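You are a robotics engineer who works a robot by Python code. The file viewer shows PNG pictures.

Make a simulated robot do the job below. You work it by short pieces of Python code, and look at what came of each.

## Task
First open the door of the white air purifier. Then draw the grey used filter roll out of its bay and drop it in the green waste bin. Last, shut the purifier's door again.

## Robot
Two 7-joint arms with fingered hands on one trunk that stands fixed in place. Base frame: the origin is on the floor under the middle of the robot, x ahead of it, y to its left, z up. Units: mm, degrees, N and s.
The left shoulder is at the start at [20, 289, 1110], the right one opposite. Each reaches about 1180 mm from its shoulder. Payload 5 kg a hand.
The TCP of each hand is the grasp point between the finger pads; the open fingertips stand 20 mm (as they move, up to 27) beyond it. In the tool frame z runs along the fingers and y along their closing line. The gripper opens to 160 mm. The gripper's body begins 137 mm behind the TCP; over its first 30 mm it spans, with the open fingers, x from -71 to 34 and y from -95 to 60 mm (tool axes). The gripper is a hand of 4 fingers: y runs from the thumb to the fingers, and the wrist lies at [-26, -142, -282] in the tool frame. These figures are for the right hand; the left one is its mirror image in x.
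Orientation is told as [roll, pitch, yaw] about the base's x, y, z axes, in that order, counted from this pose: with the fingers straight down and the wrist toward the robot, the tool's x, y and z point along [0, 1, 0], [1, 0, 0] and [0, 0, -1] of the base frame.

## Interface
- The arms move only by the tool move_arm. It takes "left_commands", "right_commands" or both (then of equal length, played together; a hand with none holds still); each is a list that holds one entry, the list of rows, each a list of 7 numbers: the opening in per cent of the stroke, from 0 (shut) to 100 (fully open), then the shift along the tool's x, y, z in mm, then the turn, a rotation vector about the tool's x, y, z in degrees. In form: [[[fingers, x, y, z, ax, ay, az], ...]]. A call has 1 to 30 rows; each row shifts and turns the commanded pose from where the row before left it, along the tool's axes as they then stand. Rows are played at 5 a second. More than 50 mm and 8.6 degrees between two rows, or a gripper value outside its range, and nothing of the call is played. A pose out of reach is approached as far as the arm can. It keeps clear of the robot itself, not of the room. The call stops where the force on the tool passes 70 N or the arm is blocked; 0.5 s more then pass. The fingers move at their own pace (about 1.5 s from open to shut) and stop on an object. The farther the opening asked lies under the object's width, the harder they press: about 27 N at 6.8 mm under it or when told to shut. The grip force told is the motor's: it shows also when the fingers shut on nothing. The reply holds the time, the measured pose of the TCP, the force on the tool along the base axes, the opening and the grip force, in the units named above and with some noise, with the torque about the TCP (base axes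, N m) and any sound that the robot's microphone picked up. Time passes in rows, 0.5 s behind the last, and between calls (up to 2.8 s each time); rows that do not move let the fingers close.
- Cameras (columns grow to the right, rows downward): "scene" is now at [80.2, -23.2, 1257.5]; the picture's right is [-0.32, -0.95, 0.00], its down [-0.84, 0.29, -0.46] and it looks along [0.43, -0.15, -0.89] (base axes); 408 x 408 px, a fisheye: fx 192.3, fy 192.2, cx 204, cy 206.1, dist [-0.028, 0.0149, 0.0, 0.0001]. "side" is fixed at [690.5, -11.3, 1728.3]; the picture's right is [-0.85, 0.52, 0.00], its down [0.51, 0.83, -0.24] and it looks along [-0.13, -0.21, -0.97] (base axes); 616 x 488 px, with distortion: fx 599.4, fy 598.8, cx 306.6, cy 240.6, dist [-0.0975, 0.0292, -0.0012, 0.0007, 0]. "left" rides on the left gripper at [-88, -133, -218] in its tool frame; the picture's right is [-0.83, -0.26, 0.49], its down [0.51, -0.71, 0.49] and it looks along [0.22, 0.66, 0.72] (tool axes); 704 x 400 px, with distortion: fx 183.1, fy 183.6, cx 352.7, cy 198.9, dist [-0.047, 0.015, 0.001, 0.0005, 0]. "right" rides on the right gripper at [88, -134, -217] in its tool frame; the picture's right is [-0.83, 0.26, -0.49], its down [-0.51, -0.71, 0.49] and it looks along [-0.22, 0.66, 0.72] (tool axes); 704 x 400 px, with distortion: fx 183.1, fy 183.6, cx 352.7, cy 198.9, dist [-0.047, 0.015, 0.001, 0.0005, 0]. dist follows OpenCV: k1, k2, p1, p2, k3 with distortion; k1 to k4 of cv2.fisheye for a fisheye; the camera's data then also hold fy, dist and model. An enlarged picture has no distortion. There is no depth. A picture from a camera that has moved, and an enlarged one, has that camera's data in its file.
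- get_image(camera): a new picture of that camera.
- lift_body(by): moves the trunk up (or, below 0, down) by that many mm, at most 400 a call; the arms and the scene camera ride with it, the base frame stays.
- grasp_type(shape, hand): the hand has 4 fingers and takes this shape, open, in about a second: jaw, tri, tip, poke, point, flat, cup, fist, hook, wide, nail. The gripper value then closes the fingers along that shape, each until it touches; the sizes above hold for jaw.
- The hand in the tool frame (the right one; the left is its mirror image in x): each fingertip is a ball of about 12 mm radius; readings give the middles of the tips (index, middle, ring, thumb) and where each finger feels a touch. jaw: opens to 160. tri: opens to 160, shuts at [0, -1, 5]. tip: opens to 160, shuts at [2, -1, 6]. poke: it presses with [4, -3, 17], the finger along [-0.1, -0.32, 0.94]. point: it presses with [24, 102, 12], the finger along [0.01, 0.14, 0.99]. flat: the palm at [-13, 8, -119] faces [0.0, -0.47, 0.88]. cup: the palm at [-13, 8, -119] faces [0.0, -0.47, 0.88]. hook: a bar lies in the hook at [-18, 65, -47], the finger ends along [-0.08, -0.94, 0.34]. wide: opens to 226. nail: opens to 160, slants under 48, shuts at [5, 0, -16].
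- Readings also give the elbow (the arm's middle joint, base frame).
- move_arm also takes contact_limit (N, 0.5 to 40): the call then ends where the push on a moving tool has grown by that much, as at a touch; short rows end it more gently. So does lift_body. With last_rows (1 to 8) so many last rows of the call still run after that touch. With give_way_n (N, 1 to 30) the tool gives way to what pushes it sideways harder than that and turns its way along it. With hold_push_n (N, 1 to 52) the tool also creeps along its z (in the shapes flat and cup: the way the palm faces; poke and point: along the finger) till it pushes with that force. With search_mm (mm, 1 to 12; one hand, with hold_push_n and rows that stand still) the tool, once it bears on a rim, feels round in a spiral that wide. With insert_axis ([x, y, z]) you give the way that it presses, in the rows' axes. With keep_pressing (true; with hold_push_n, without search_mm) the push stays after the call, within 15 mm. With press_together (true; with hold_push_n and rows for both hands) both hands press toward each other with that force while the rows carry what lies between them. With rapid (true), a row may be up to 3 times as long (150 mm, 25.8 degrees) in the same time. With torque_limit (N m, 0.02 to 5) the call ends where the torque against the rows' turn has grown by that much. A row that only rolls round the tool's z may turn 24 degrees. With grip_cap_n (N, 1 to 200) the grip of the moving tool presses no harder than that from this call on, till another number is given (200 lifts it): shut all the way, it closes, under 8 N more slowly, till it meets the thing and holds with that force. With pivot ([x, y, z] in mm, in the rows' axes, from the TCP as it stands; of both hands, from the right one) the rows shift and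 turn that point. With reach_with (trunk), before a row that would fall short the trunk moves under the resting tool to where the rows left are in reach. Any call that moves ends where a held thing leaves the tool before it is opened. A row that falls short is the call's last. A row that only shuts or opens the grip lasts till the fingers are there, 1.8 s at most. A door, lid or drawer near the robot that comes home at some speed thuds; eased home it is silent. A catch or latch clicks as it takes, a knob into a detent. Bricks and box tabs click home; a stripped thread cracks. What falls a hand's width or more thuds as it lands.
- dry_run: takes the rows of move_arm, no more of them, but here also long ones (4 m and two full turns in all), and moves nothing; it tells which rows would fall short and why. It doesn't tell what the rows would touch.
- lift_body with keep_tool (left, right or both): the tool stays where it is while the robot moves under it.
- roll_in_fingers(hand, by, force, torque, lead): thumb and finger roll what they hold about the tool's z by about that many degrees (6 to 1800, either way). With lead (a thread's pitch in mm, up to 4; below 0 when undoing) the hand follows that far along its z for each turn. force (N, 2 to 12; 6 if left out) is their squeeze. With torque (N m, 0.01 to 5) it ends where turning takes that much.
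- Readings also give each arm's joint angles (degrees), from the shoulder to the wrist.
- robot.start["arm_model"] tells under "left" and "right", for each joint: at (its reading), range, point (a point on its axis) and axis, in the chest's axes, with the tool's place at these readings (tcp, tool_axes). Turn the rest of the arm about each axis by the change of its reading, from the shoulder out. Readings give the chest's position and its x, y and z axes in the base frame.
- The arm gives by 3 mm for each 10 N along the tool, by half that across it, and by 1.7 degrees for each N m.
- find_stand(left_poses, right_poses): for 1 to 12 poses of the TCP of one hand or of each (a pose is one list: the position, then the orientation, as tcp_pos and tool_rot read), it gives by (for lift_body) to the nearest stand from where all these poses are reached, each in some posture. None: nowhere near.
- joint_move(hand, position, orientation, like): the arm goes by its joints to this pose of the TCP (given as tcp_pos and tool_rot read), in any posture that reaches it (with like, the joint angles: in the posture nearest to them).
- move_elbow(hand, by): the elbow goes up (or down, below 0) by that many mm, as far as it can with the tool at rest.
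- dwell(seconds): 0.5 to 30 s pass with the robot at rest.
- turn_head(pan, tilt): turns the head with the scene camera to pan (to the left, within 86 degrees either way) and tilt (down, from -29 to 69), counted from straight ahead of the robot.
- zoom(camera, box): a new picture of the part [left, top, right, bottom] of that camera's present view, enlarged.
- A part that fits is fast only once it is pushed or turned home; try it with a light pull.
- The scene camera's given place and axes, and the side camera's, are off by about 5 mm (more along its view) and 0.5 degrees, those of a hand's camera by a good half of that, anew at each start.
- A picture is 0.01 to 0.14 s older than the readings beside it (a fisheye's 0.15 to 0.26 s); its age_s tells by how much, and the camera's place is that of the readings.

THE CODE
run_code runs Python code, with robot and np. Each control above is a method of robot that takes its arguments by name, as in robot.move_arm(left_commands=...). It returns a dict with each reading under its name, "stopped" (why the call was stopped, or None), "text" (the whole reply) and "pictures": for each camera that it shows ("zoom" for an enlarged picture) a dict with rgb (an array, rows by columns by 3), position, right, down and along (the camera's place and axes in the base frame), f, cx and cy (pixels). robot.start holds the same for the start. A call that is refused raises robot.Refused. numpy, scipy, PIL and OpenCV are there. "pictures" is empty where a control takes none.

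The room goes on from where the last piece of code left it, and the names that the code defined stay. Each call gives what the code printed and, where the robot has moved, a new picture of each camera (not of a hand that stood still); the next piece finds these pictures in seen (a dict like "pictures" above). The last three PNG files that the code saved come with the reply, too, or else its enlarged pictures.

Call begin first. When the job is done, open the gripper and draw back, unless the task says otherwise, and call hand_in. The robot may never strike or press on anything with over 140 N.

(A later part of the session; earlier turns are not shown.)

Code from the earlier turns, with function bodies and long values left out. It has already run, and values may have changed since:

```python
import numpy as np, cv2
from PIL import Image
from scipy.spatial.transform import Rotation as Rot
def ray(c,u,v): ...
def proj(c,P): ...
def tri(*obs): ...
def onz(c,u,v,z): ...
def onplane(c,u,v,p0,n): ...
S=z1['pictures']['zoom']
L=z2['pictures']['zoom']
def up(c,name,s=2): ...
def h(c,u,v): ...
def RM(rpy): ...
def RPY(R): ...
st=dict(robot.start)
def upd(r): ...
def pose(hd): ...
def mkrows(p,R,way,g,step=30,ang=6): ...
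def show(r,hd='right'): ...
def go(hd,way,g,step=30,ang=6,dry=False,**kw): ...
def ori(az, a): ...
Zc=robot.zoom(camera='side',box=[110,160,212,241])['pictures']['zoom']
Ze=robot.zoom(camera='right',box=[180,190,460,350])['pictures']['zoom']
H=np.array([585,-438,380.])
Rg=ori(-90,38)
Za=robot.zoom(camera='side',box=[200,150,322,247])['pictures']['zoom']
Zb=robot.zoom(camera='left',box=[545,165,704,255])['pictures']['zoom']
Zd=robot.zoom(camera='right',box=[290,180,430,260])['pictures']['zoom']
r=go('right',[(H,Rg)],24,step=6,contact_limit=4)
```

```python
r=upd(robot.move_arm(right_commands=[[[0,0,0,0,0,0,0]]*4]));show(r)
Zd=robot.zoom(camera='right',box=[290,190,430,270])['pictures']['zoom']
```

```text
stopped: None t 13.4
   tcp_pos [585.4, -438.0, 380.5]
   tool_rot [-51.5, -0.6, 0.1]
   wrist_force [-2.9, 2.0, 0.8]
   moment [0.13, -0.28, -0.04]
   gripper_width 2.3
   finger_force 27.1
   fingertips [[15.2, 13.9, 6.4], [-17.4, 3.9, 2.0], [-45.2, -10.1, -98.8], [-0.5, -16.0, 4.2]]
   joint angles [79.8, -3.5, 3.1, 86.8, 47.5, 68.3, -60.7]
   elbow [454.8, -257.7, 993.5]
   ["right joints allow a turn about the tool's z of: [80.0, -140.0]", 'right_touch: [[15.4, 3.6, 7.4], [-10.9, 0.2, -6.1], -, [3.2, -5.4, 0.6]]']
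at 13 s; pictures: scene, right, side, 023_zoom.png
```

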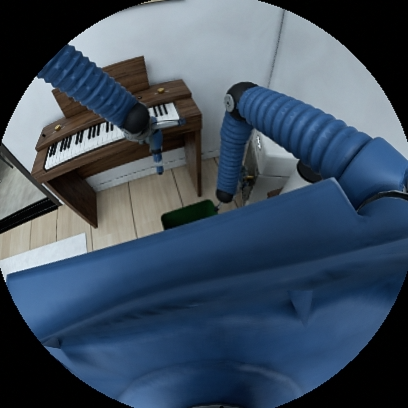

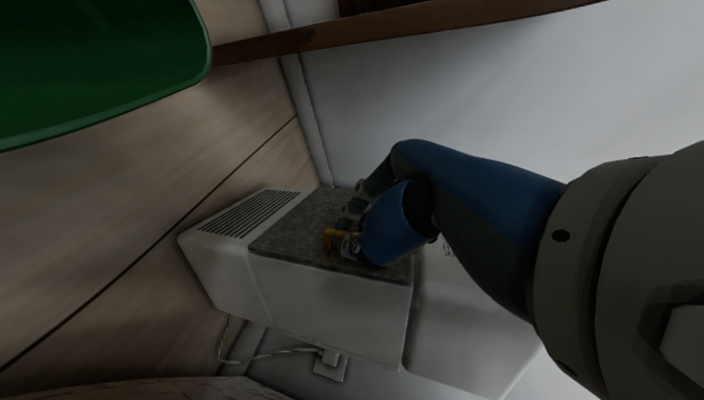

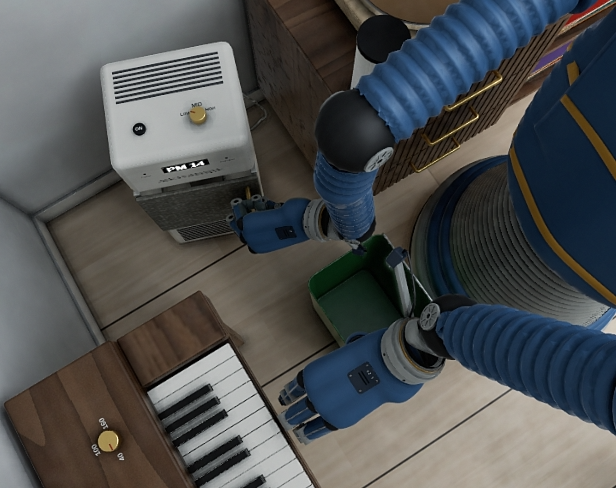

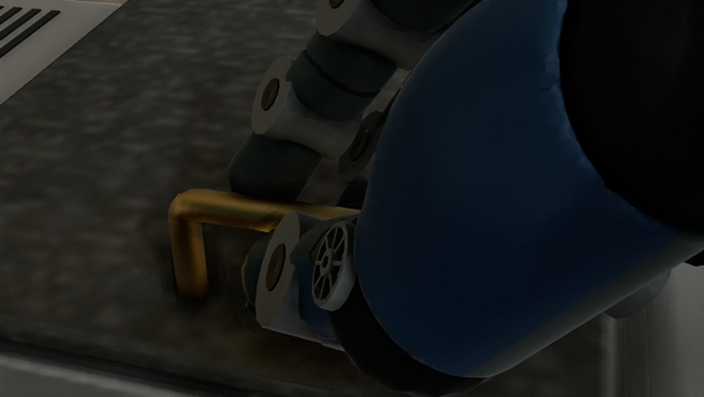

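```python
HG=np.array([800,-560,0.])
def Rz(a): return Rot.from_euler('z',a,degrees=True).as_matrix()
def arc(p,R,deg,n,k=1.0,c=None):
    c=HG if c is None else c
    return [(c+Rz(-deg*i/n)@(p-c),Rz(-deg*k*i/n)@R) for i in range(1,n+1)]
p,R=pose('right')
r=go('right',arc(p,R,6,8),0,contact_limit=30)
```

```text
stopped: None t 15.5
   tcp_pos [598.4, -415.0, 379.3]
   tool_rot [-51.6, -0.7, -6.3]
   wrist_force [-2.1, 1.4, 1.0]
   moment [0.14, -0.27, -0.01]
   gripper_width 1.5
   finger_force 27.4
   fingertips [[15.0, 13.1, 6.6], [-17.4, 3.9, 2.0], [-45.0, -7.1, -104.0], [-0.5, -16.0, 4.2]]
   joint angles [79.3, -4.6, 6.6, 80.7, 56.5, 68.0, -66.7]
   elbow [451.0, -249.8, 987.2]
   ["right joints allow a turn about the tool's z of: [70.0, -60.0]", 'right_touch: [[15.2, 4.3, 7.8], [-9.7, 0.7, -5.0], -, [2.9, -5.1, 0.1]]']
at 16 s; pictures: scene, right, side
```

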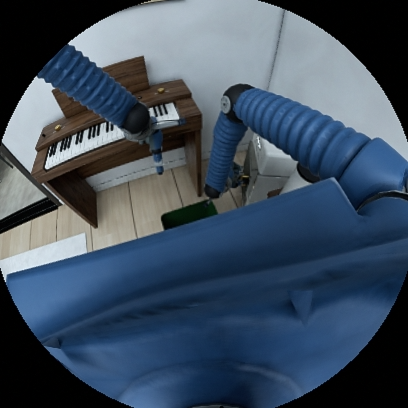

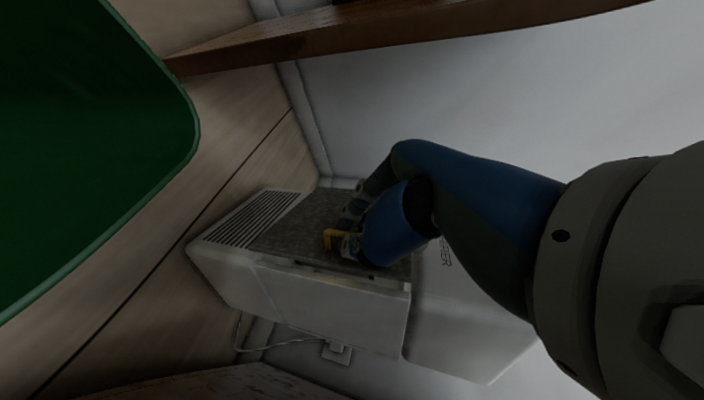

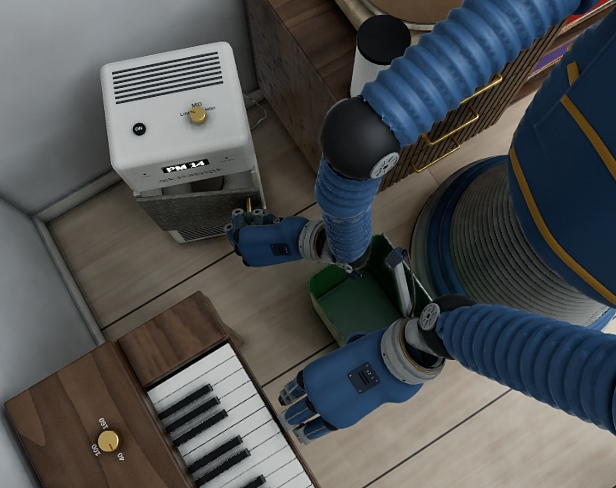

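```python
pl,Rl=pose('left')
r=go('left',[(pl+np.array([-70,190,60]),Rl)],100,step=30)
p,R=pose('right')
r=go('right',arc(p,R,11,8,k=0.5),0,contact_limit=15)
if not r['stopped']:
    p,R=pose('right')
    r=go('right',arc(p,R,11,8,k=0.4),0,contact_limit=15)
```

```text
stopped: None t 18.4
   tcp_pos [567.2, 186.5, 761.2]
   tool_rot [0.0, 0.2, 0.0]
   wrist_force [0.2, 0.8, 0.9]
   moment [0.01, 0.0, 0.01]
   gripper_width 159.6
   finger_force 0.0
   fingertips [[-10.2, 90.7, 4.9], [18.9, 91.8, 5.8], [48.0, 93.0, 0.2], [-0.1, -92.4, 2.3]]
   joint angles [138.7, 14.6, 21.0, 132.8, 40.2, 38.1, -43.7]
   elbow [330.8, 390.6, 1411.4]
   ["left joints allow a turn about the tool's z of: [240.0, -330.0]"]
stopped: None t 20.8
   tcp_pos [629.0, -379.3, 379.0]
   tool_rot [-51.8, -0.7, -11.8]
   wrist_force [-2.6, 3.8, -0.4]
   moment [0.0, -0.23, -0.05]
   gripper_width 1.1
   finger_force 26.7
   fingertips [[15.4, 11.5, 6.5], [-16.0, 2.6, 1.3], [-45.0, -7.1, -104.0], [-0.5, -16.0, 4.2]]
   joint angles [77.3, -6.1, 10.5, 70.2, 65.8, 68.3, -76.2]
   elbow [445.0, -233.7, 975.2]
   ["right joints allow a turn about the tool's z of: [50.0, -60.0]", 'right_touch: [[14.9, 3.1, 5.8], [-10.4, -2.2, -3.0], -, [2.7, -5.6, 0.1]]']
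stopped: None t 23.2
   tcp_pos [666.2, -349.1, 378.5]
   tool_rot [-52.2, -0.5, -16.5]
   wrist_force [-3.8, 5.1, 0.0]
   moment [-0.03, -0.24, -0.05]
   gripper_width 1.2
   finger_force 26.6
   fingertips [[14.5, 12.0, 6.8], [-16.1, 2.4, 1.3], [-45.0, -7.1, -104.0], [-1.0, -14.6, 4.0]]
   joint angles [73.5, -7.6, 13.9, 56.0, 73.1, 69.7, -87.4]
   elbow [433.6, -225.3, 946.8]
   ["right joints allow a turn about the tool's z of: [30.0, -60.0]", 'right_touch: [[14.9, 3.5, 6.2], -, -, [1.7, -6.6, -2.1]]']
at 23 s; pictures: scene, right, left, side
```

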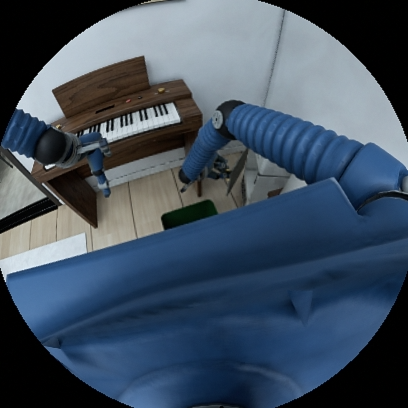

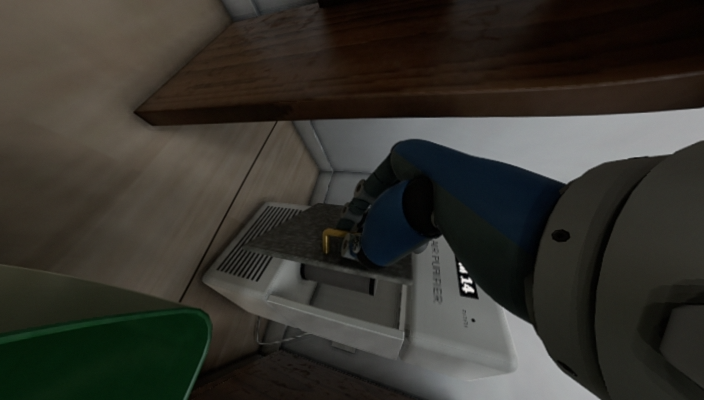

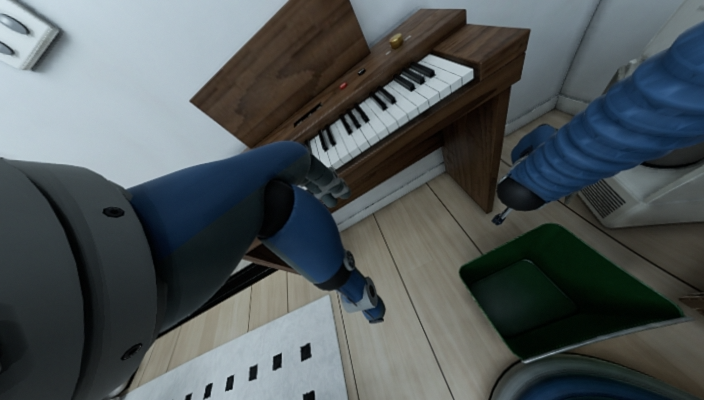

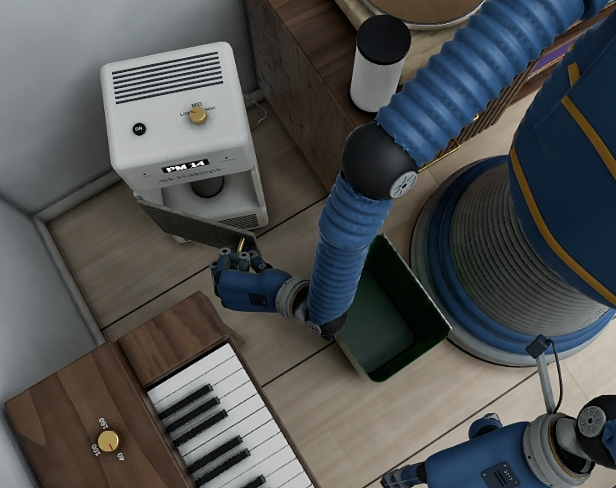

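```python
s=seen['side'];rr=seen['right']
print([onz(s,*uv,z) for uv,z in [((210,268),420),((222,305),480),((250,313),520)]])
print('panel foot',onz(rr,134,112,0),onz(rr,152,125,0))
p,R=pose('right')
r=upd(robot.move_arm(right_commands=[[[17,0,0,0,0,0,0]]*2]));show(r)
r=go('right',[(p+np.array([2,34,16]),R),(p+np.array([-50,45,50]),R),(p+np.array([-130,40,110]),Rz(15)@R)],17,step=12,contact_limit=6)
```

```text
[array([ 737.9, -346.6,  420. ]), array([ 753., -249.,  480.]), array([ 710.6, -197.7,  520. ])]
panel foot [ 783.6 -211.7    0. ] [ 783.2 -237.5    0. ]
stopped: None t 26.1
   tcp_pos [667.2, -349.5, 379.9]
   tool_rot [-52.1, -0.3, -15.9]
   wrist_force [0.2, 0.1, -0.1]
   moment [-0.01, 0.02, -0.05]
   gripper_width 28.0
   finger_force 0.1
   fingertips [[15.0, 25.8, 7.3], [-14.8, 25.0, 6.0], [-45.2, -11.0, -86.9], [0.4, -27.9, 4.3]]
   joint angles [73.7, -7.5, 13.7, 56.5, 72.8, 69.4, -87.2]
   elbow [434.1, -223.0, 948.6]
   ["right joints allow a turn about the tool's z of: [30.0, -60.0]"]
stopped: None t 34.6
   tcp_pos [535.6, -311.6, 487.1]
   tool_rot [-52.2, -0.8, -1.8]
   wrist_force [0.1, 0.2, 0.0]
   moment [-0.01, -0.02, 0.03]
   gripper_width 27.7
   finger_force 0.0
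   fingertips [[15.0, 25.8, 7.3], [-14.5, 26.1, 7.1], [-45.2, -11.0, -86.9], [-0.9, -27.0, 3.8]]
   joint angles [90.5, -9.8, 16.0, 102.0, 58.7, 80.9, -62.5]
   elbow [459.2, -203.1, 1080.3]
   ["right joints allow a turn about the tool's z of: [280.0, -70.0]"]
at 35 s; pictures: scene, right, side
```

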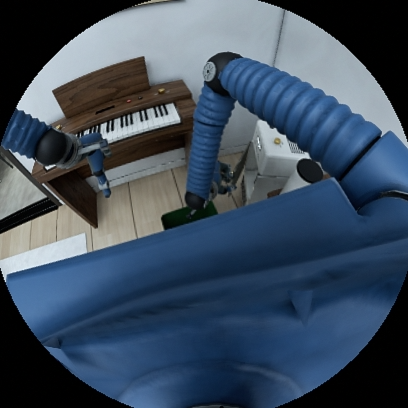

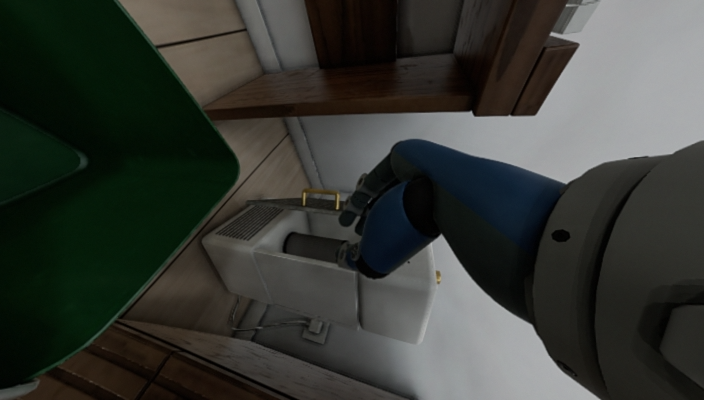

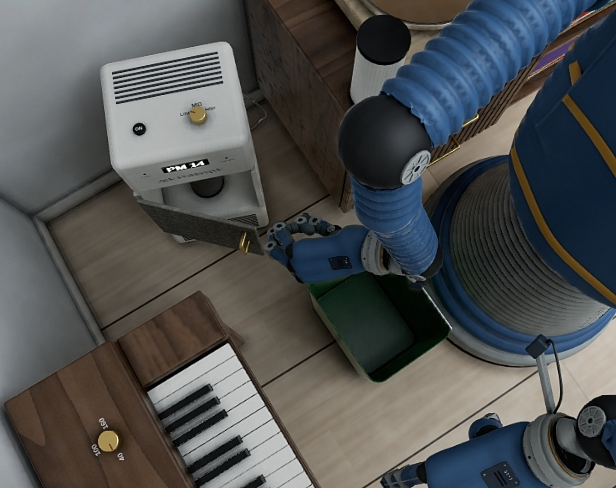

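```python
n_=np.array([0.341,0.940,0]);t_=np.array([0.940,-0.341,0])
SP={'wrist':([-26,-142,-282],50),'fl':([-20,-85,-205],50),'palm1':([-18,-20,-150],55),'palm2':([-18,25,-115],52),
 'k1':([15,65,-65],18),'k2':([-48,65,-65],18),'th':([10,-60,-110],30),'th2':([0,-48,-50],15),'cam':([88,-134,-217],25)}
def dbox(P,lo,hi): 
    d=np.maximum(np.maximum(np.array(lo)-P,P-np.array(hi)),0);return np.linalg.norm(d)
def dists(P):
    q=np.array([P@t_,P@n_,P[2]])
    return {'pur':dbox(q,[668,-510,0],[946,-252,655]),'piano':min(dbox(P,[757,-240,620],[1100,900,800]),dbox(P,[780,-240,0],[1100,-208,700])),
     'cab':dbox(P,[-600,-850,0],[335,-375,605]),'spare':dbox(P,[225,-520,600],[335,-410,820]),'bin':dbox(P,[335,-226,0],[568,62,347])}
def clear(p,R,skip=()):
    out={}
    for k,(c,rad) in SP.items():
        for o,d in dists(p+R@np.array(c,float)).items():
            if o in skip: continue
            if o not in out or d-rad<out[o][0]: out[o]=(round(d-rad),k)
    return out
def doorpt(th,rad,off,z):
    a=np.radians(160-th);u=np.array([np.cos(a),np.sin(a),0]);m=np.array([np.sin(a),-np.cos(a),0]) # m: outward normal
    return HG+rad*u+off*m+np.array([0,0,z])
s=seen['side']
print('edge top',onz(s,253,232,466),doorpt(28,275,0,466))
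def pushpose(th):
    f=np.clip((th-25)/40,0,1)
    return doorpt(th,235-15*f,-25,435),RM([-22*(1-f)+3*f,-25,-15*(1-f)])
for th in (16,22,28,40,50,60,70,80,88):
    p,R=pushpose(th);print(th,p.round(),clear(p,R))
p,R=pushpose(20);pre=p-40*np.array([1,0,0])+np.array([0,15,15]);print(clear(pre,R))
go('right',[(pre,R)]+[pushpose(th) for th in (22,40,60,75,88)],0,dry=True)
```

```text
edge top [ 616.7 -355.6  466. ] [ 615.98908325 -355.63517299  466.        ]
16 [ 595. -442.  435.] {'pur': (4, 'k2'), 'piano': (205, 'palm2'), 'cab': (39, 'wrist'), 'spare': (69, 'wrist'), 'bin': (159, 'cam')}
22 [ 609. -421.  435.] {'pur': (28, 'k2'), 'piano': (181, 'k1'), 'cab': (64, 'wrist'), 'spare': (93, 'wrist'), 'bin': (159, 'cam')}
28 [ 625. -403.  435.] {'pur': (49, 'k2'), 'piano': (158, 'k1'), 'cab': (74, 'wrist'), 'spare': (103, 'wrist'), 'bin': (157, 'th')}
40 [ 664. -374.  435.] {'pur': (72, 'palm1'), 'piano': (118, 'k1'), 'cab': (71, 'wrist'), 'spare': (94, 'wrist'), 'bin': (156, 'th')}
50 [ 699. -357.  435.] {'pur': (77, 'fl'), 'piano': (90, 'k1'), 'cab': (80, 'wrist'), 'spare': (94, 'wrist'), 'bin': (162, 'th')}
60 [ 737. -346.  435.] {'pur': (59, 'fl'), 'piano': (74, 'k1'), 'cab': (106, 'wrist'), 'spare': (110, 'wrist'), 'bin': (176, 'th')}
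70 [ 775. -340.  435.] {'pur': (35, 'wrist'), 'piano': (70, 'k1'), 'cab': (144, 'wrist'), 'spare': (145, 'wrist'), 'bin': (193, 'th')}
80 [ 814. -339.  435.] {'pur': (38, 'wrist'), 'piano': (69, 'k1'), 'cab': (183, 'wrist'), 'spare': (183, 'wrist'), 'bin': (212, 'cam')}
88 [ 844. -343.  435.] {'pur': (45, 'wrist'), 'piano': (73, 'k1'), 'cab': (213, 'wrist'), 'spare': (213, 'wrist'), 'bin': (218, 'cam')}
{'pur': (20, 'k2'), 'piano': (207, 'k1'), 'cab': (57, 'fl'), 'spare': (80, 'fl'), 'bin': (172, 'th')}
19 every row is in reach
right fingertips at the last pose, as now bent (base frame): [[871.0, -326.0, 440.0], [871.0, -356.0, 439.0], [799.0, -391.0, 506.0], [822.0, -341.0, 419.0]]
at 35 s; pictures: scene, side
```

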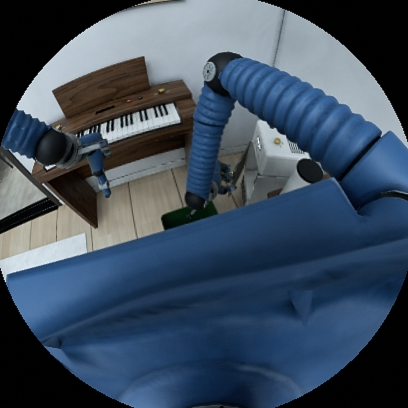

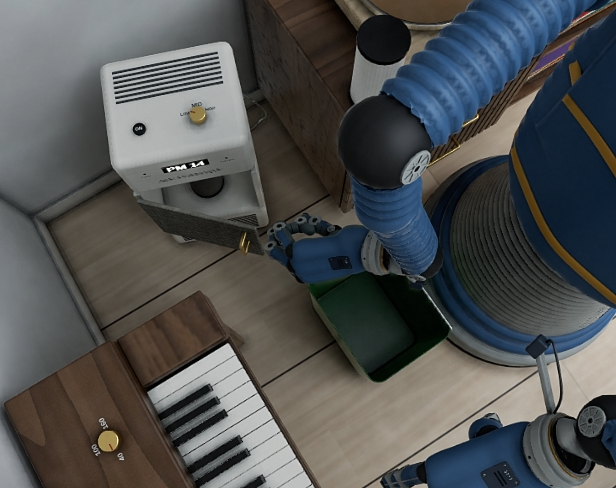

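```python
def pushpose(th):
    f=np.clip((th-30)/45,0,1)
    return doorpt(th,235-15*f,-25,435),RM([-28*(1-f)+0*f,-25,-15*(1-f)-6*f])
for th in (22,28,40,50,60,70,80,88):
    p,R=pushpose(th);print(th,p.round(),clear(p,R))
p,R=pushpose(22)
w1=np.array([545,-365,480.]);R1=RM([-38,-15,-12]);print(clear(w1,R1))
r=go('right',[(w1,R1)],0,step=15,ang=4)
r=go('right',[(np.array([575,-412,450.]),R),(p,R)],0,step=10,ang=3,contact_limit=5)
```

```text
22 [ 609. -421.  435.] {'pur': (36, 'k2'), 'piano': (173, 'palm2'), 'cab': (91, 'wrist'), 'spare': (122, 'wrist'), 'bin': (143, 'cam')}
28 [ 624. -402.  435.] {'pur': (59, 'k2'), 'piano': (151, 'k1'), 'cab': (115, 'wrist'), 'spare': (146, 'wrist'), 'bin': (143, 'cam')}
40 [ 663. -372.  435.] {'pur': (93, 'k2'), 'piano': (109, 'k1'), 'cab': (125, 'wrist'), 'spare': (153, 'wrist'), 'bin': (140, 'th')}
50 [ 698. -354.  435.] {'pur': (112, 'palm1'), 'piano': (81, 'k1'), 'cab': (128, 'wrist'), 'spare': (151, 'wrist'), 'bin': (147, 'th')}
60 [ 736. -343.  435.] {'pur': (115, 'fl'), 'piano': (65, 'k1'), 'cab': (135, 'wrist'), 'spare': (153, 'wrist'), 'bin': (161, 'th')}
70 [ 775. -338.  435.] {'pur': (97, 'wrist'), 'piano': (60, 'palm2'), 'cab': (152, 'wrist'), 'spare': (163, 'wrist'), 'bin': (182, 'th')}
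80 [ 814. -339.  435.] {'pur': (78, 'wrist'), 'piano': (62, 'palm2'), 'cab': (184, 'wrist'), 'spare': (190, 'wrist'), 'bin': (207, 'th')}
88 [ 844. -343.  435.] {'pur': (82, 'wrist'), 'piano': (59, 'palm1'), 'cab': (213, 'wrist'), 'spare': (218, 'wrist'), 'bin': (215, 'cam')}
{'pur': (85, 'k2'), 'piano': (165, 'palm2'), 'cab': (132, 'fl'), 'spare': (160, 'fl'), 'bin': (171, 'th')}
stopped: None t 36.3
   tcp_pos [543.9, -364.1, 481.9]
   tool_rot [-38.1, -14.6, -11.9]
   wrist_force [0.4, 0.2, 0.9]
   moment [0.0, -0.01, 0.01]
   gripper_width 0.1
   finger_force 27.1
   fingertips [[14.6, 7.5, 6.5], [-16.3, 6.8, 4.6], [-44.9, -10.3, -94.3], [-0.3, -6.8, 2.7]]
   joint angles [89.9, -2.2, 13.2, 106.7, 48.3, 84.0, -38.2]
   elbow [468.7, -263.5, 1072.6]
   ["right joints allow a turn about the tool's z of: [260.0, -270.0]"]
stopped: None t 41.1
   tcp_pos [610.4, -421.0, 433.7]
   tool_rot [-28.0, -24.9, -15.1]
   wrist_force [0.8, -1.3, 0.1]
   moment [0.02, -0.05, -0.01]
   gripper_width 0.1
   finger_force 27.2
   fingertips [[14.6, 7.5, 6.5], [-16.3, 6.8, 4.6], [-44.6, -6.0, -104.1], [-0.3, -6.8, 2.7]]
   joint angles [83.2, 2.9, 7.5, 96.2, 35.6, 82.3, -25.3]
   elbow [460.9, -307.4, 1018.7]
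   ["right joints allow a turn about the tool's z of: [270.0, -280.0]"]
at 41 s; pictures: scene, right, side
```

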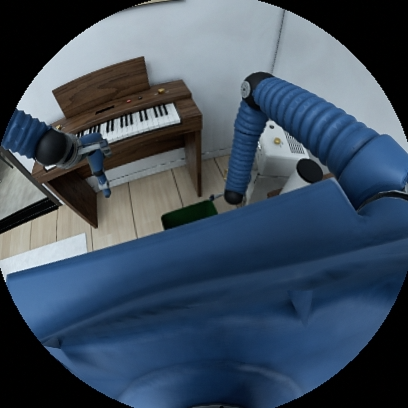

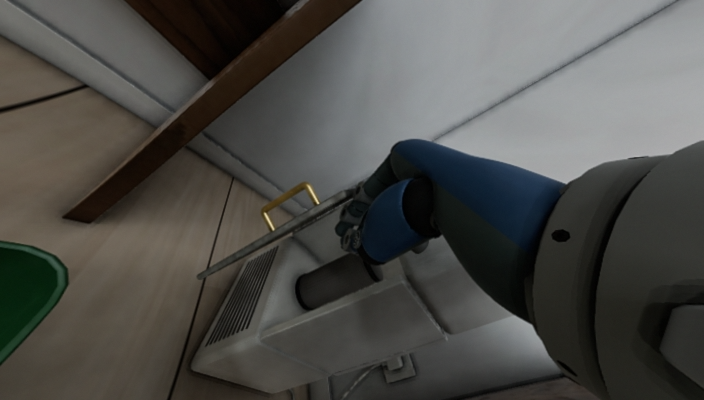

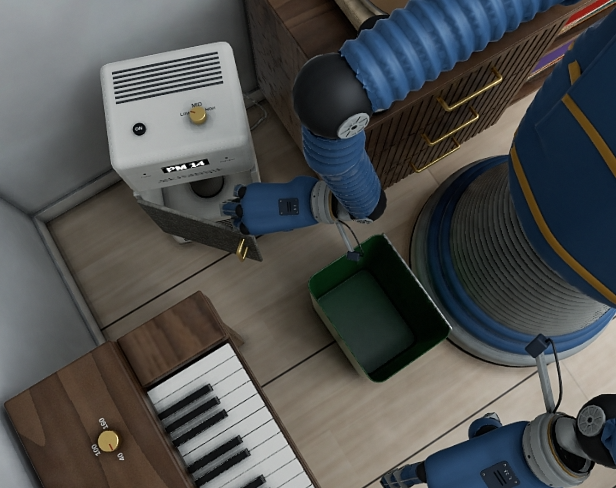

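```python
r=go('right',[pushpose(th) for th in np.arange(24,61,2.0)],0,step=12,contact_limit=12)
s=r['pictures'].get('side')
```

```text
stopped: None t 47.9
   tcp_pos [733.8, -342.7, 436.2]
   tool_rot [-9.7, -25.1, -8.8]
   wrist_force [-0.4, -0.1, 0.6]
   moment [0.01, 0.01, -0.01]
   gripper_width 0.1
   finger_force 27.1
   fingertips [[14.6, 7.5, 6.5], [-16.3, 6.8, 4.6], [-44.6, -6.0, -104.1], [-0.3, -6.8, 2.7]]
   joint angles [86.7, 6.0, 7.4, 88.7, 14.1, 66.7, -16.8]
   elbow [462.0, -331.1, 1048.1]
   ["right joints allow a turn about the tool's z of: [270.0, -220.0]"]
at 48 s; pictures: scene, right, side
```

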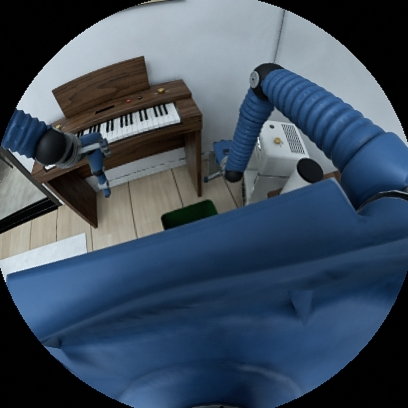

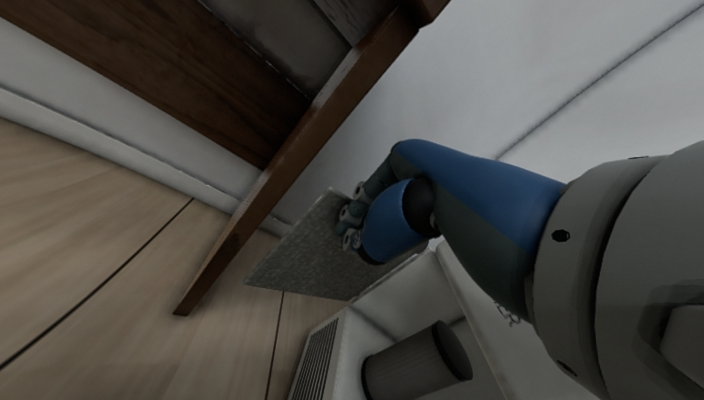

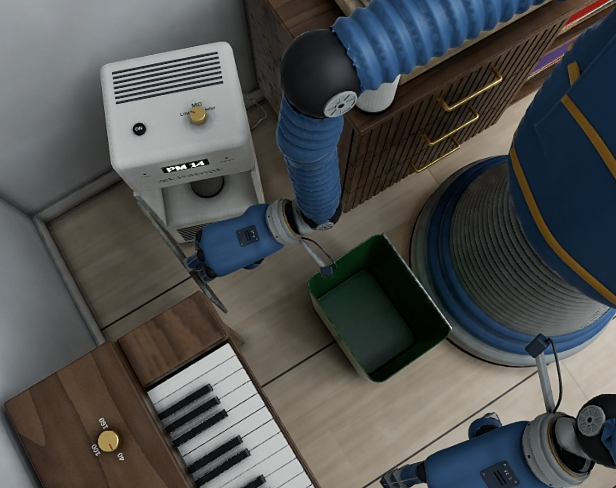

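```python
B1=robot.zoom(camera='right',box=[300,265,540,400])['pictures']['zoom']
r=go('right',[pushpose(th) for th in np.arange(62,87,2.0)],0,step=12,contact_limit=8)
B2=robot.zoom(camera='side',box=[140,140,282,252])['pictures']['zoom']
```

```text
stopped: None t 52.6
   tcp_pos [839.8, -341.8, 433.3]
   tool_rot [0.4, -25.0, -6.0]
   wrist_force [-0.5, 0.6, -0.1]
   moment [0.02, -0.01, 0.02]
   gripper_width 0.1
   finger_force 26.6
   fingertips [[14.6, 7.5, 6.5], [-16.3, 6.8, 4.6], [-44.6, -6.0, -104.1], [-0.3, -6.8, 2.7]]
   joint angles [84.1, 10.2, 7.6, 71.7, -2.1, 49.7, -6.4]
   elbow [454.9, -364.1, 1027.4]
   ["right joints allow a turn about the tool's z of: [120.0, -110.0]"]
at 53 s; pictures: scene, right, side, 041_zoom.png, 043_zoom.png
```

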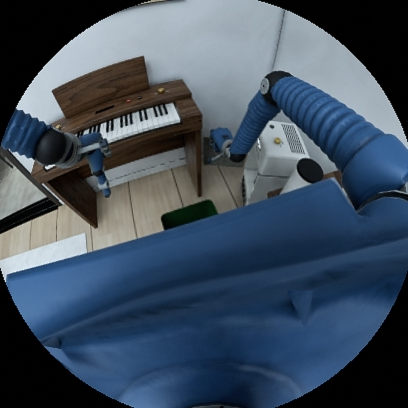

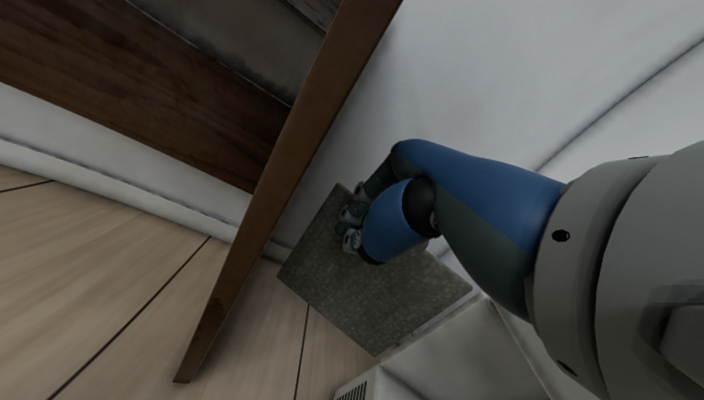

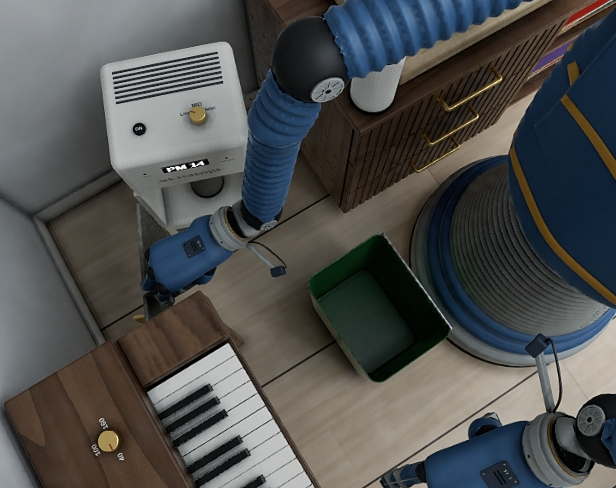

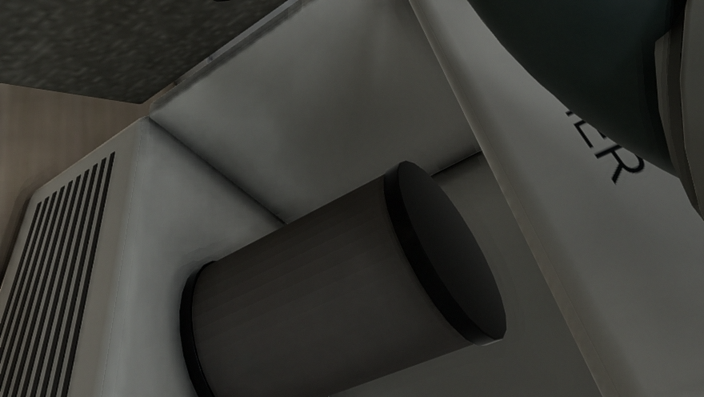

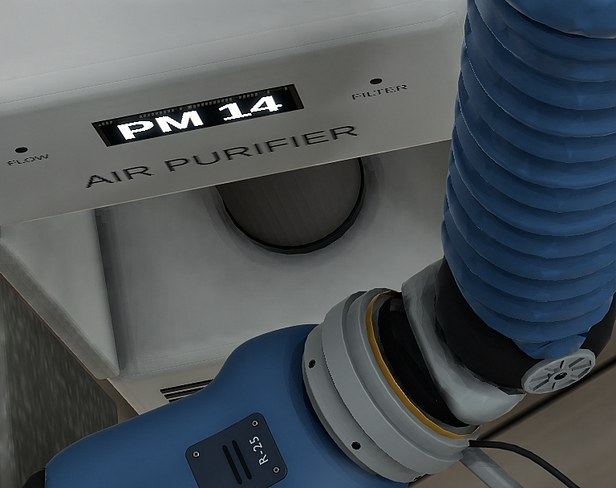

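```python
p,R=pose('right')
w1=np.array([720,-345,455.])
Rv=ori(-105,28);w2=np.array([670,-400,420.])
print(clear(w1,R),clear(w2,Rv))
go('right',[(w1,R),(w2,Rv)],0,dry=True)
r=go('right',[(w1,R),(w2,Rv)],0,step=15,ang=4)
B3=robot.zoom(camera='side',box=[140,140,282,252])['pictures']['zoom']
B4=robot.zoom(camera='right',box=[230,190,470,326])['pictures']['zoom']
```

```text
{'pur': (66, 'fl'), 'piano': (80, 'k1'), 'cab': (96, 'wrist'), 'spare': (100, 'wrist'), 'bin': (180, 'th2')} {'pur': (127, 'k2'), 'piano': (46, 'palm2'), 'cab': (286, 'th'), 'spare': (313, 'fl'), 'bin': (78, 'cam')}
17 every row is in reach
right fingertips at the last pose, as now bent (base frame): [[677.0, -399.0, 405.0], [674.0, -411.0, 433.0], [682.0, -329.0, 509.0], [662.0, -399.0, 420.0]]
stopped: None t 58.8
   tcp_pos [670.9, -398.7, 422.4]
   tool_rot [-62.3, -0.1, -15.2]
   wrist_force [-0.2, -0.5, -0.5]
   moment [0.02, 0.0, 0.0]
   gripper_width 0.1
   finger_force 26.9
   fingertips [[14.6, 7.5, 6.5], [-16.3, 6.8, 4.6], [-44.6, -6.0, -104.1], [-0.3, -6.8, 2.7]]
   joint angles [75.8, -10.9, 4.0, 57.6, 80.3, 70.7, -92.3]
   elbow [436.8, -202.9, 962.5]
   ["right joints allow a turn about the tool's z of: [30.0, -60.0]"]
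at 59 s; pictures: scene, right, side, 047_zoom.png, 048_zoom.png
```

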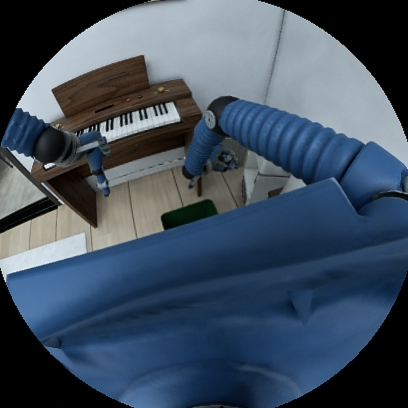

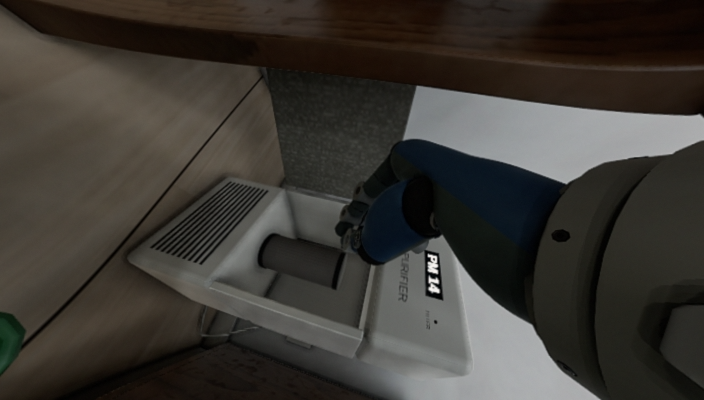

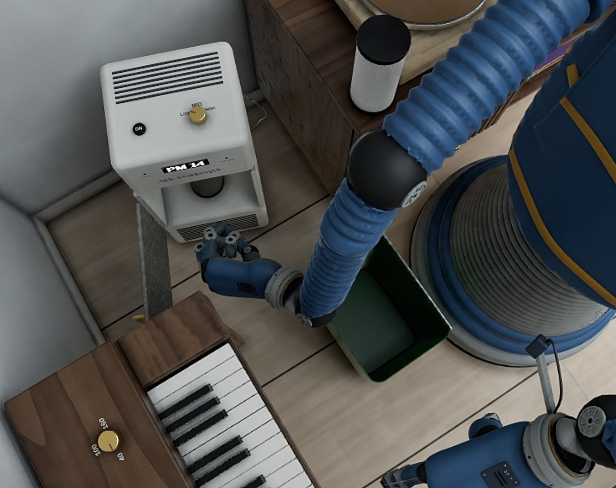

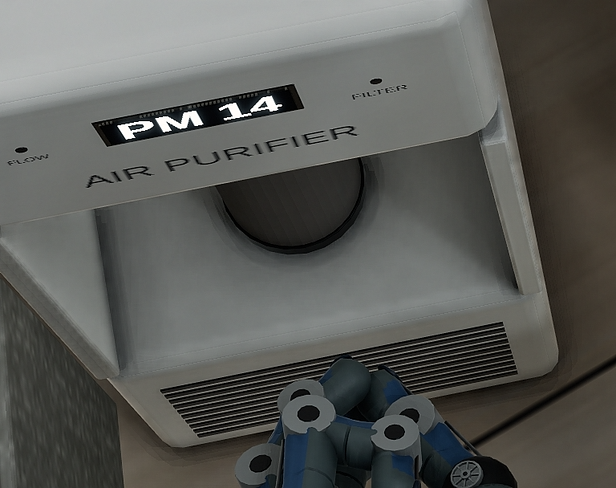

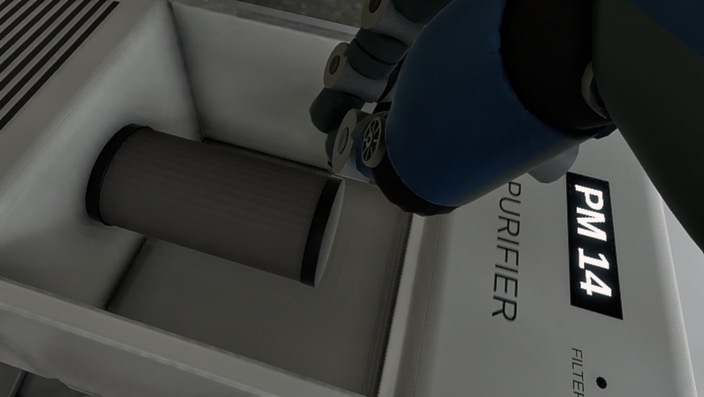

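```python
from scipy.optimize import least_squares
obs=[(B4,0,[(131,124),(110,138),(95,162),(86,192),(88,213),(100,222)]),
 (B4,1,[(340,178),(329,215),(319,255),(314,287),(343,195),(338,230),(328,262)]),
 (B1,1,[(406,162),(440,188),(480,247),(505,315),(500,339),(470,322),(425,258),(399,195)]),
 (B1,0,[(205,263),(188,278),(180,312),(185,360)]),
 (B3,0,[(217,190),(240,232),(295,254),(345,228),(365,180)])]
A=np.linspace(0,2*np.pi,720)
def circ(x,k): return np.stack([x[0]+x[2]*np.cos(A),x[1]+x[2]*np.sin(A),np.full_like(A,x[3+k])],1)
def res(x):
    o=[]
    for c,k,pts in obs:
        uv=proj(c,circ(x,k))
        for q in pts:o.append(np.min(np.linalg.norm(uv-q,axis=1)))
    return o
f=least_squares(res,[640,-590,42,215,380],diff_step=1e-3);print(f.x.round(1),np.round(f.fun,1));X=f.x
print('t,n',X[:2]@t_[:2],X[:2]@n_[:2])
def tn(P): P=np.array(P);return np.round([P@t_,P@n_,P[2]],1)
q=tri((B1,149,118),(B3,119,374));print('bay floor far front',q,tn(q[0]))
q=tri((B1,286,222),(B4,203,138));print('bay floor far back',q,tn(q[0]))
print('near front floor',tn(onz(B3,521,293,X[3])),'far front',tn(onz(B3,119,374,X[3])))
print('near back floor',tn(onz(B4,104,310,X[3])))
for uv in [(410,215),(378,396),(425,215),(395,396)]: print(uv,tn(onplane(B4,*uv,n_*-262,n_)))
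print('side: top lip',tn(onplane(B3,300,168,n_*-262,n_)), 'B1 lip',tn(onplane(B1,500,190,n_*-262,n_)))
for c,nm in((B4,'a.png'),(B1,'b.png')):
    im=np.clip(c['rgb'].astype(float)*1.8,0,255).astype(np.uint8).copy()
    for k in(0,1):
        for u,v in proj(c,circ(X,k))[::12]: cv2.circle(im,(int(u),int(v)),1,(255,0,0),-1)
    Image.fromarray(im).save(nm)
```

```text
[ 640.3 -614.6   45.1  196.   396. ] [0.6 1.  0.9 0.7 0.2 0.9 3.1 0.4 0.2 0.6 1.  1.5 0.7 0.2 0.9 1.8 0.4 2.1
 0.6 0.5 0.2 4.3 1.5 0.5 0.3 0.6 5.8 2.2 0.8 4.4]
t,n 811.4435047513119 -359.3687310080184
bay floor far front (array([ 789.8, -560.7,  201.6]), [1.6, 1.6]) [ 933.6 -257.7  201.6]
bay floor far back (array([ 706. , -684.9,  232.4]), [6.1, 6.1]) [ 897.2 -403.1  232.4]
near front floor [ 681.  -262.7  196. ] far front [ 934. -261.  196.]
near back floor [ 731.5 -479.9  196. ]
(410, 215) [ 793.3 -261.9  455.8]
(378, 396) [ 687.  -262.   457.9]
(425, 215) [ 796.2 -261.9  465.7]
(395, 396) [ 689.4 -262.   466.8]
side: top lip [ 775.1 -262.   477.7] B1 lip [ 761.3 -261.9  472.5]
at 59 s; pictures: a.png, b.png
```

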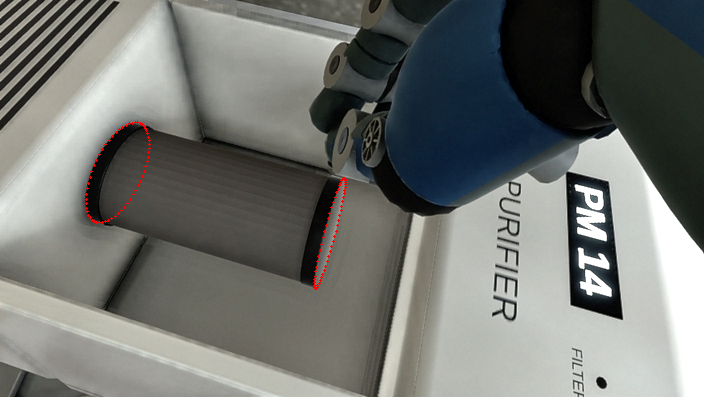

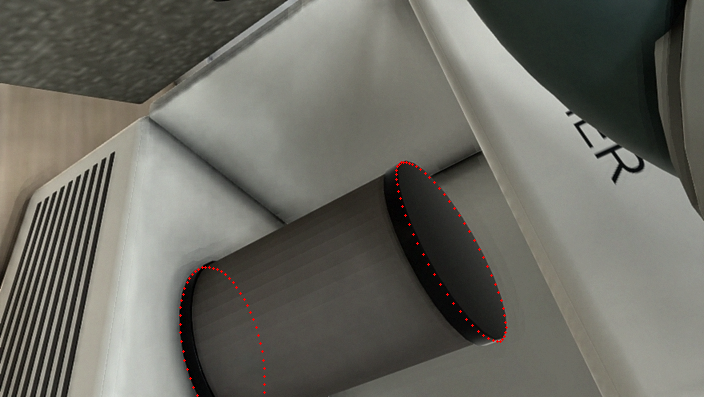

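```python
pl,Rl=pose('left')
r=go('left',[(np.array([530,360,820.]),Rl)],100,step=30)
r=upd(robot.lift_body(by=-80,keep_tool='right'));show(r);print(st['trunk travel left (down, up)'],st['left_tcp_pos'])
Rr=ori(-104,20)
C=np.array([640.3,-614.6,312])
zh=np.array([Rr[0,2],Rr[1,2],0]);zh/=np.linalg.norm(zh)
G=C-3*zh
pre=G+165*n_
w0=pre+np.array([-15,0,40])
for P in (w0,pre,G+80*n_,G): print(P.round(),clear(P,Rr,skip=('pur',)),{k:tn(P+Rr@np.array(SP[k][0],float)).tolist() for k in('cam','wrist','fl')})
go('right',[(w0,Rr),(pre,Rr),(G,Rr),(pre+np.array([0,0,8]),Rr)],80,dry=True)
```

```text
stopped: None t 60.9
   tcp_pos [529.8, 361.0, 818.0]
   tool_rot [-0.1, 0.2, 0.0]
   wrist_force [0.9, 0.1, 0.3]
   moment [-0.03, 0.01, 0.05]
   gripper_width 159.6
   finger_force 0.0
   fingertips [[-10.2, 90.7, 4.9], [18.9, 91.8, 5.8], [48.0, 93.0, 0.2], [-0.1, -92.4, 2.3]]
   joint angles [157.8, 29.8, -3.2, 138.1, 29.8, 24.3, -55.4]
   elbow [198.0, 512.0, 1455.0]
   ["left joints allow a turn about the tool's z of: [230.0, -350.0]"]
stopped: None t 63.0
   tcp_pos [670.5, -399.3, 421.7]
   tool_rot [-62.1, -0.3, -15.2]
   wrist_force [-0.1, 0.2, 0.7]
   moment [0.0, 0.01, 0.01]
   gripper_width 0.1
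   finger_force 26.7
   fingertips [[14.6, 7.5, 6.5], [-16.3, 6.8, 4.6], [-44.6, -6.0, -104.1], [-0.3, -6.8, 2.7]]
   joint angles [86.3, -11.1, 5.2, 70.7, 80.6, 70.8, -89.3]
   elbow [454.9, -200.4, 967.5]
   []
[-31.0, 659.0] [530.5, 360.9, 740.1]
[ 682. -457.  352.] {'piano': (62, 'palm1'), 'cab': (282, 'fl'), 'spare': (331, 'fl'), 'bin': (16, 'cam')} {'cam': [639.6, 22.3, 343.5], 'wrist': [629.3, 43.5, 472.9], 'fl': [693.3, -20.5, 440.9]}
[ 697. -457.  312.] {'piano': (52, 'palm1'), 'cab': (296, 'fl'), 'spare': (357, 'wrist'), 'bin': (31, 'cam')} {'cam': [653.7, 27.5, 303.5], 'wrist': [643.4, 48.6, 432.9], 'fl': [707.4, -15.4, 400.9]}
[ 668. -536.  312.] {'piano': (127, 'fl'), 'cab': (235, 'wrist'), 'spare': (294, 'wrist'), 'bin': (33, 'cam')} {'cam': [653.7, -57.5, 303.5], 'wrist': [643.4, -36.4, 432.9], 'fl': [707.4, -100.4, 400.9]}
[ 641. -612.  312.] {'piano': (182, 'wrist'), 'cab': (185, 'wrist'), 'spare': (246, 'wrist'), 'bin': (84, 'wrist')} {'cam': [653.7, -137.5, 303.5], 'wrist': [643.4, -116.4, 432.9], 'fl': [707.4, -180.4, 400.9]}
18 every row is in reach
right fingertips at the last pose, as now bent (base frame): [[703.0, -458.0, 304.0], [701.0, -466.0, 334.0], [711.0, -374.0, 398.0], [689.0, -457.0, 319.0]]
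at 63 s; pictures: scene, left, side
```

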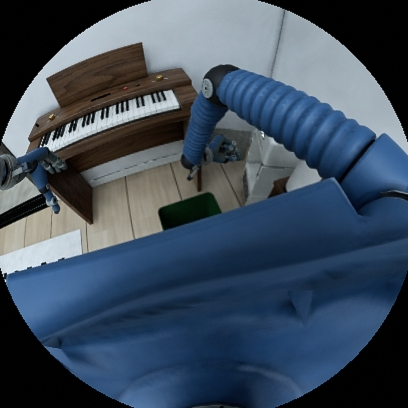

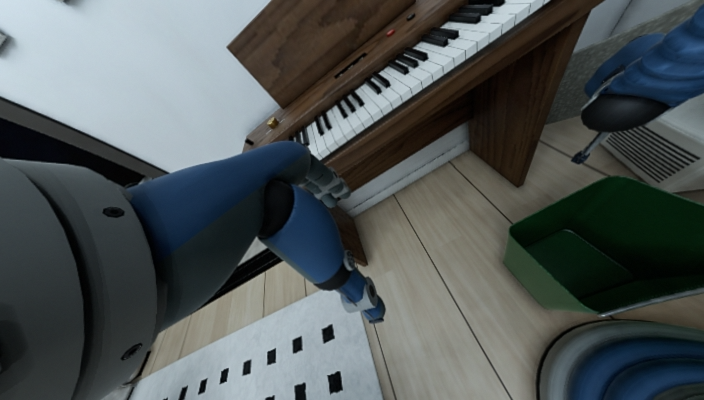

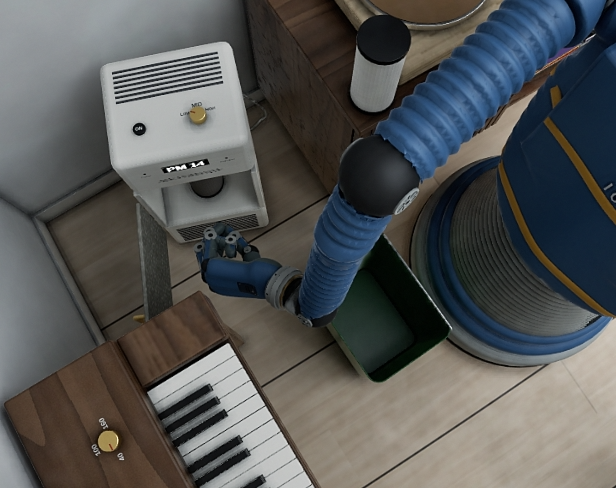

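```python
r=upd(robot.grasp_type(shape='jaw',hand='right'))
Rr=ori(-107,20)
zh=np.array([Rr[0,2],Rr[1,2],0]);zh/=np.linalg.norm(zh)
G=C-3*zh
pre=G+140*n_
w0=pre+np.array([4,15,60])
for P in (w0,pre,G+100*n_,G+165*n_): print(P.round(),clear(P,Rr,skip=('pur',)))
go('right',[(w0,Rr),(pre,Rr),(G,Rr),(G+165*n_+np.array([0,0,8]),Rr)],82,dry=True)
r=go('right',[(w0,Rr)],82,step=15,ang=3)
r=go('right',[(pre,Rr)],82,step=12,contact_limit=5)
B5=robot.zoom(camera='right',box=[250,150,490,286])['pictures']['zoom']
B6=robot.zoom(camera='side',box=[140,140,312,276])['pictures']['zoom']
```

```text
[ 693. -465.  372.] {'piano': (57, 'palm1'), 'cab': (300, 'fl'), 'spare': (338, 'fl'), 'bin': (42, 'cam')}
[ 689. -480.  312.] {'piano': (72, 'palm1'), 'cab': (291, 'fl'), 'spare': (351, 'wrist'), 'bin': (36, 'cam')}
[ 675. -518.  312.] {'piano': (102, 'fl'), 'cab': (264, 'wrist'), 'spare': (321, 'wrist'), 'bin': (31, 'cam')}
[ 697. -457.  312.] {'piano': (48, 'palm1'), 'cab': (307, 'fl'), 'spare': (370, 'wrist'), 'bin': (45, 'cam')}
17 every row is in reach
right fingertips at the last pose, as now bent (base frame): [[784.0, -484.0, 309.0], [781.0, -495.0, 336.0], [776.0, -498.0, 365.0], [608.0, -431.0, 320.0]]
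stopped: None t 66.5
   tcp_pos [693.7, -465.7, 371.9]
   tool_rot [-70.2, 0.1, -17.0]
   wrist_force [0.2, 0.0, -0.4]
   moment [-0.01, 0.0, 0.03]
   gripper_width 130.9
   finger_force 0.0
   fingertips [[9.9, 77.7, 6.0], [-18.1, 77.1, 6.1], [-48.6, 79.1, 0.0], [0.7, -79.4, 4.8]]
   joint angles [71.6, -7.7, 1.7, 47.1, 81.5, 73.2, -103.4]
   elbow [429.7, -227.5, 856.1]
   ["right joints allow a turn about the tool's z of: [20.0, -50.0]"]
stopped: None t 70.2
   tcp_pos [689.0, -480.2, 311.7]
   tool_rot [-69.9, 0.1, -17.1]
   wrist_force [-0.5, 0.6, 0.3]
   moment [-0.01, -0.02, 0.03]
   gripper_width 130.9
   finger_force 0.1
   fingertips [[9.9, 77.7, 6.0], [-18.1, 77.1, 6.1], [-48.6, 79.1, 0.0], [0.7, -79.4, 4.8]]
   joint angles [59.0, -6.1, 2.1, 27.7, 81.2, 71.5, -110.5]
   elbow [382.8, -240.8, 771.9]
   ["right joints allow a turn about the tool's z of: [0.0, -50.0]"]
at 70 s; pictures: scene, right, side, 058_zoom.png, 059_zoom.png
```

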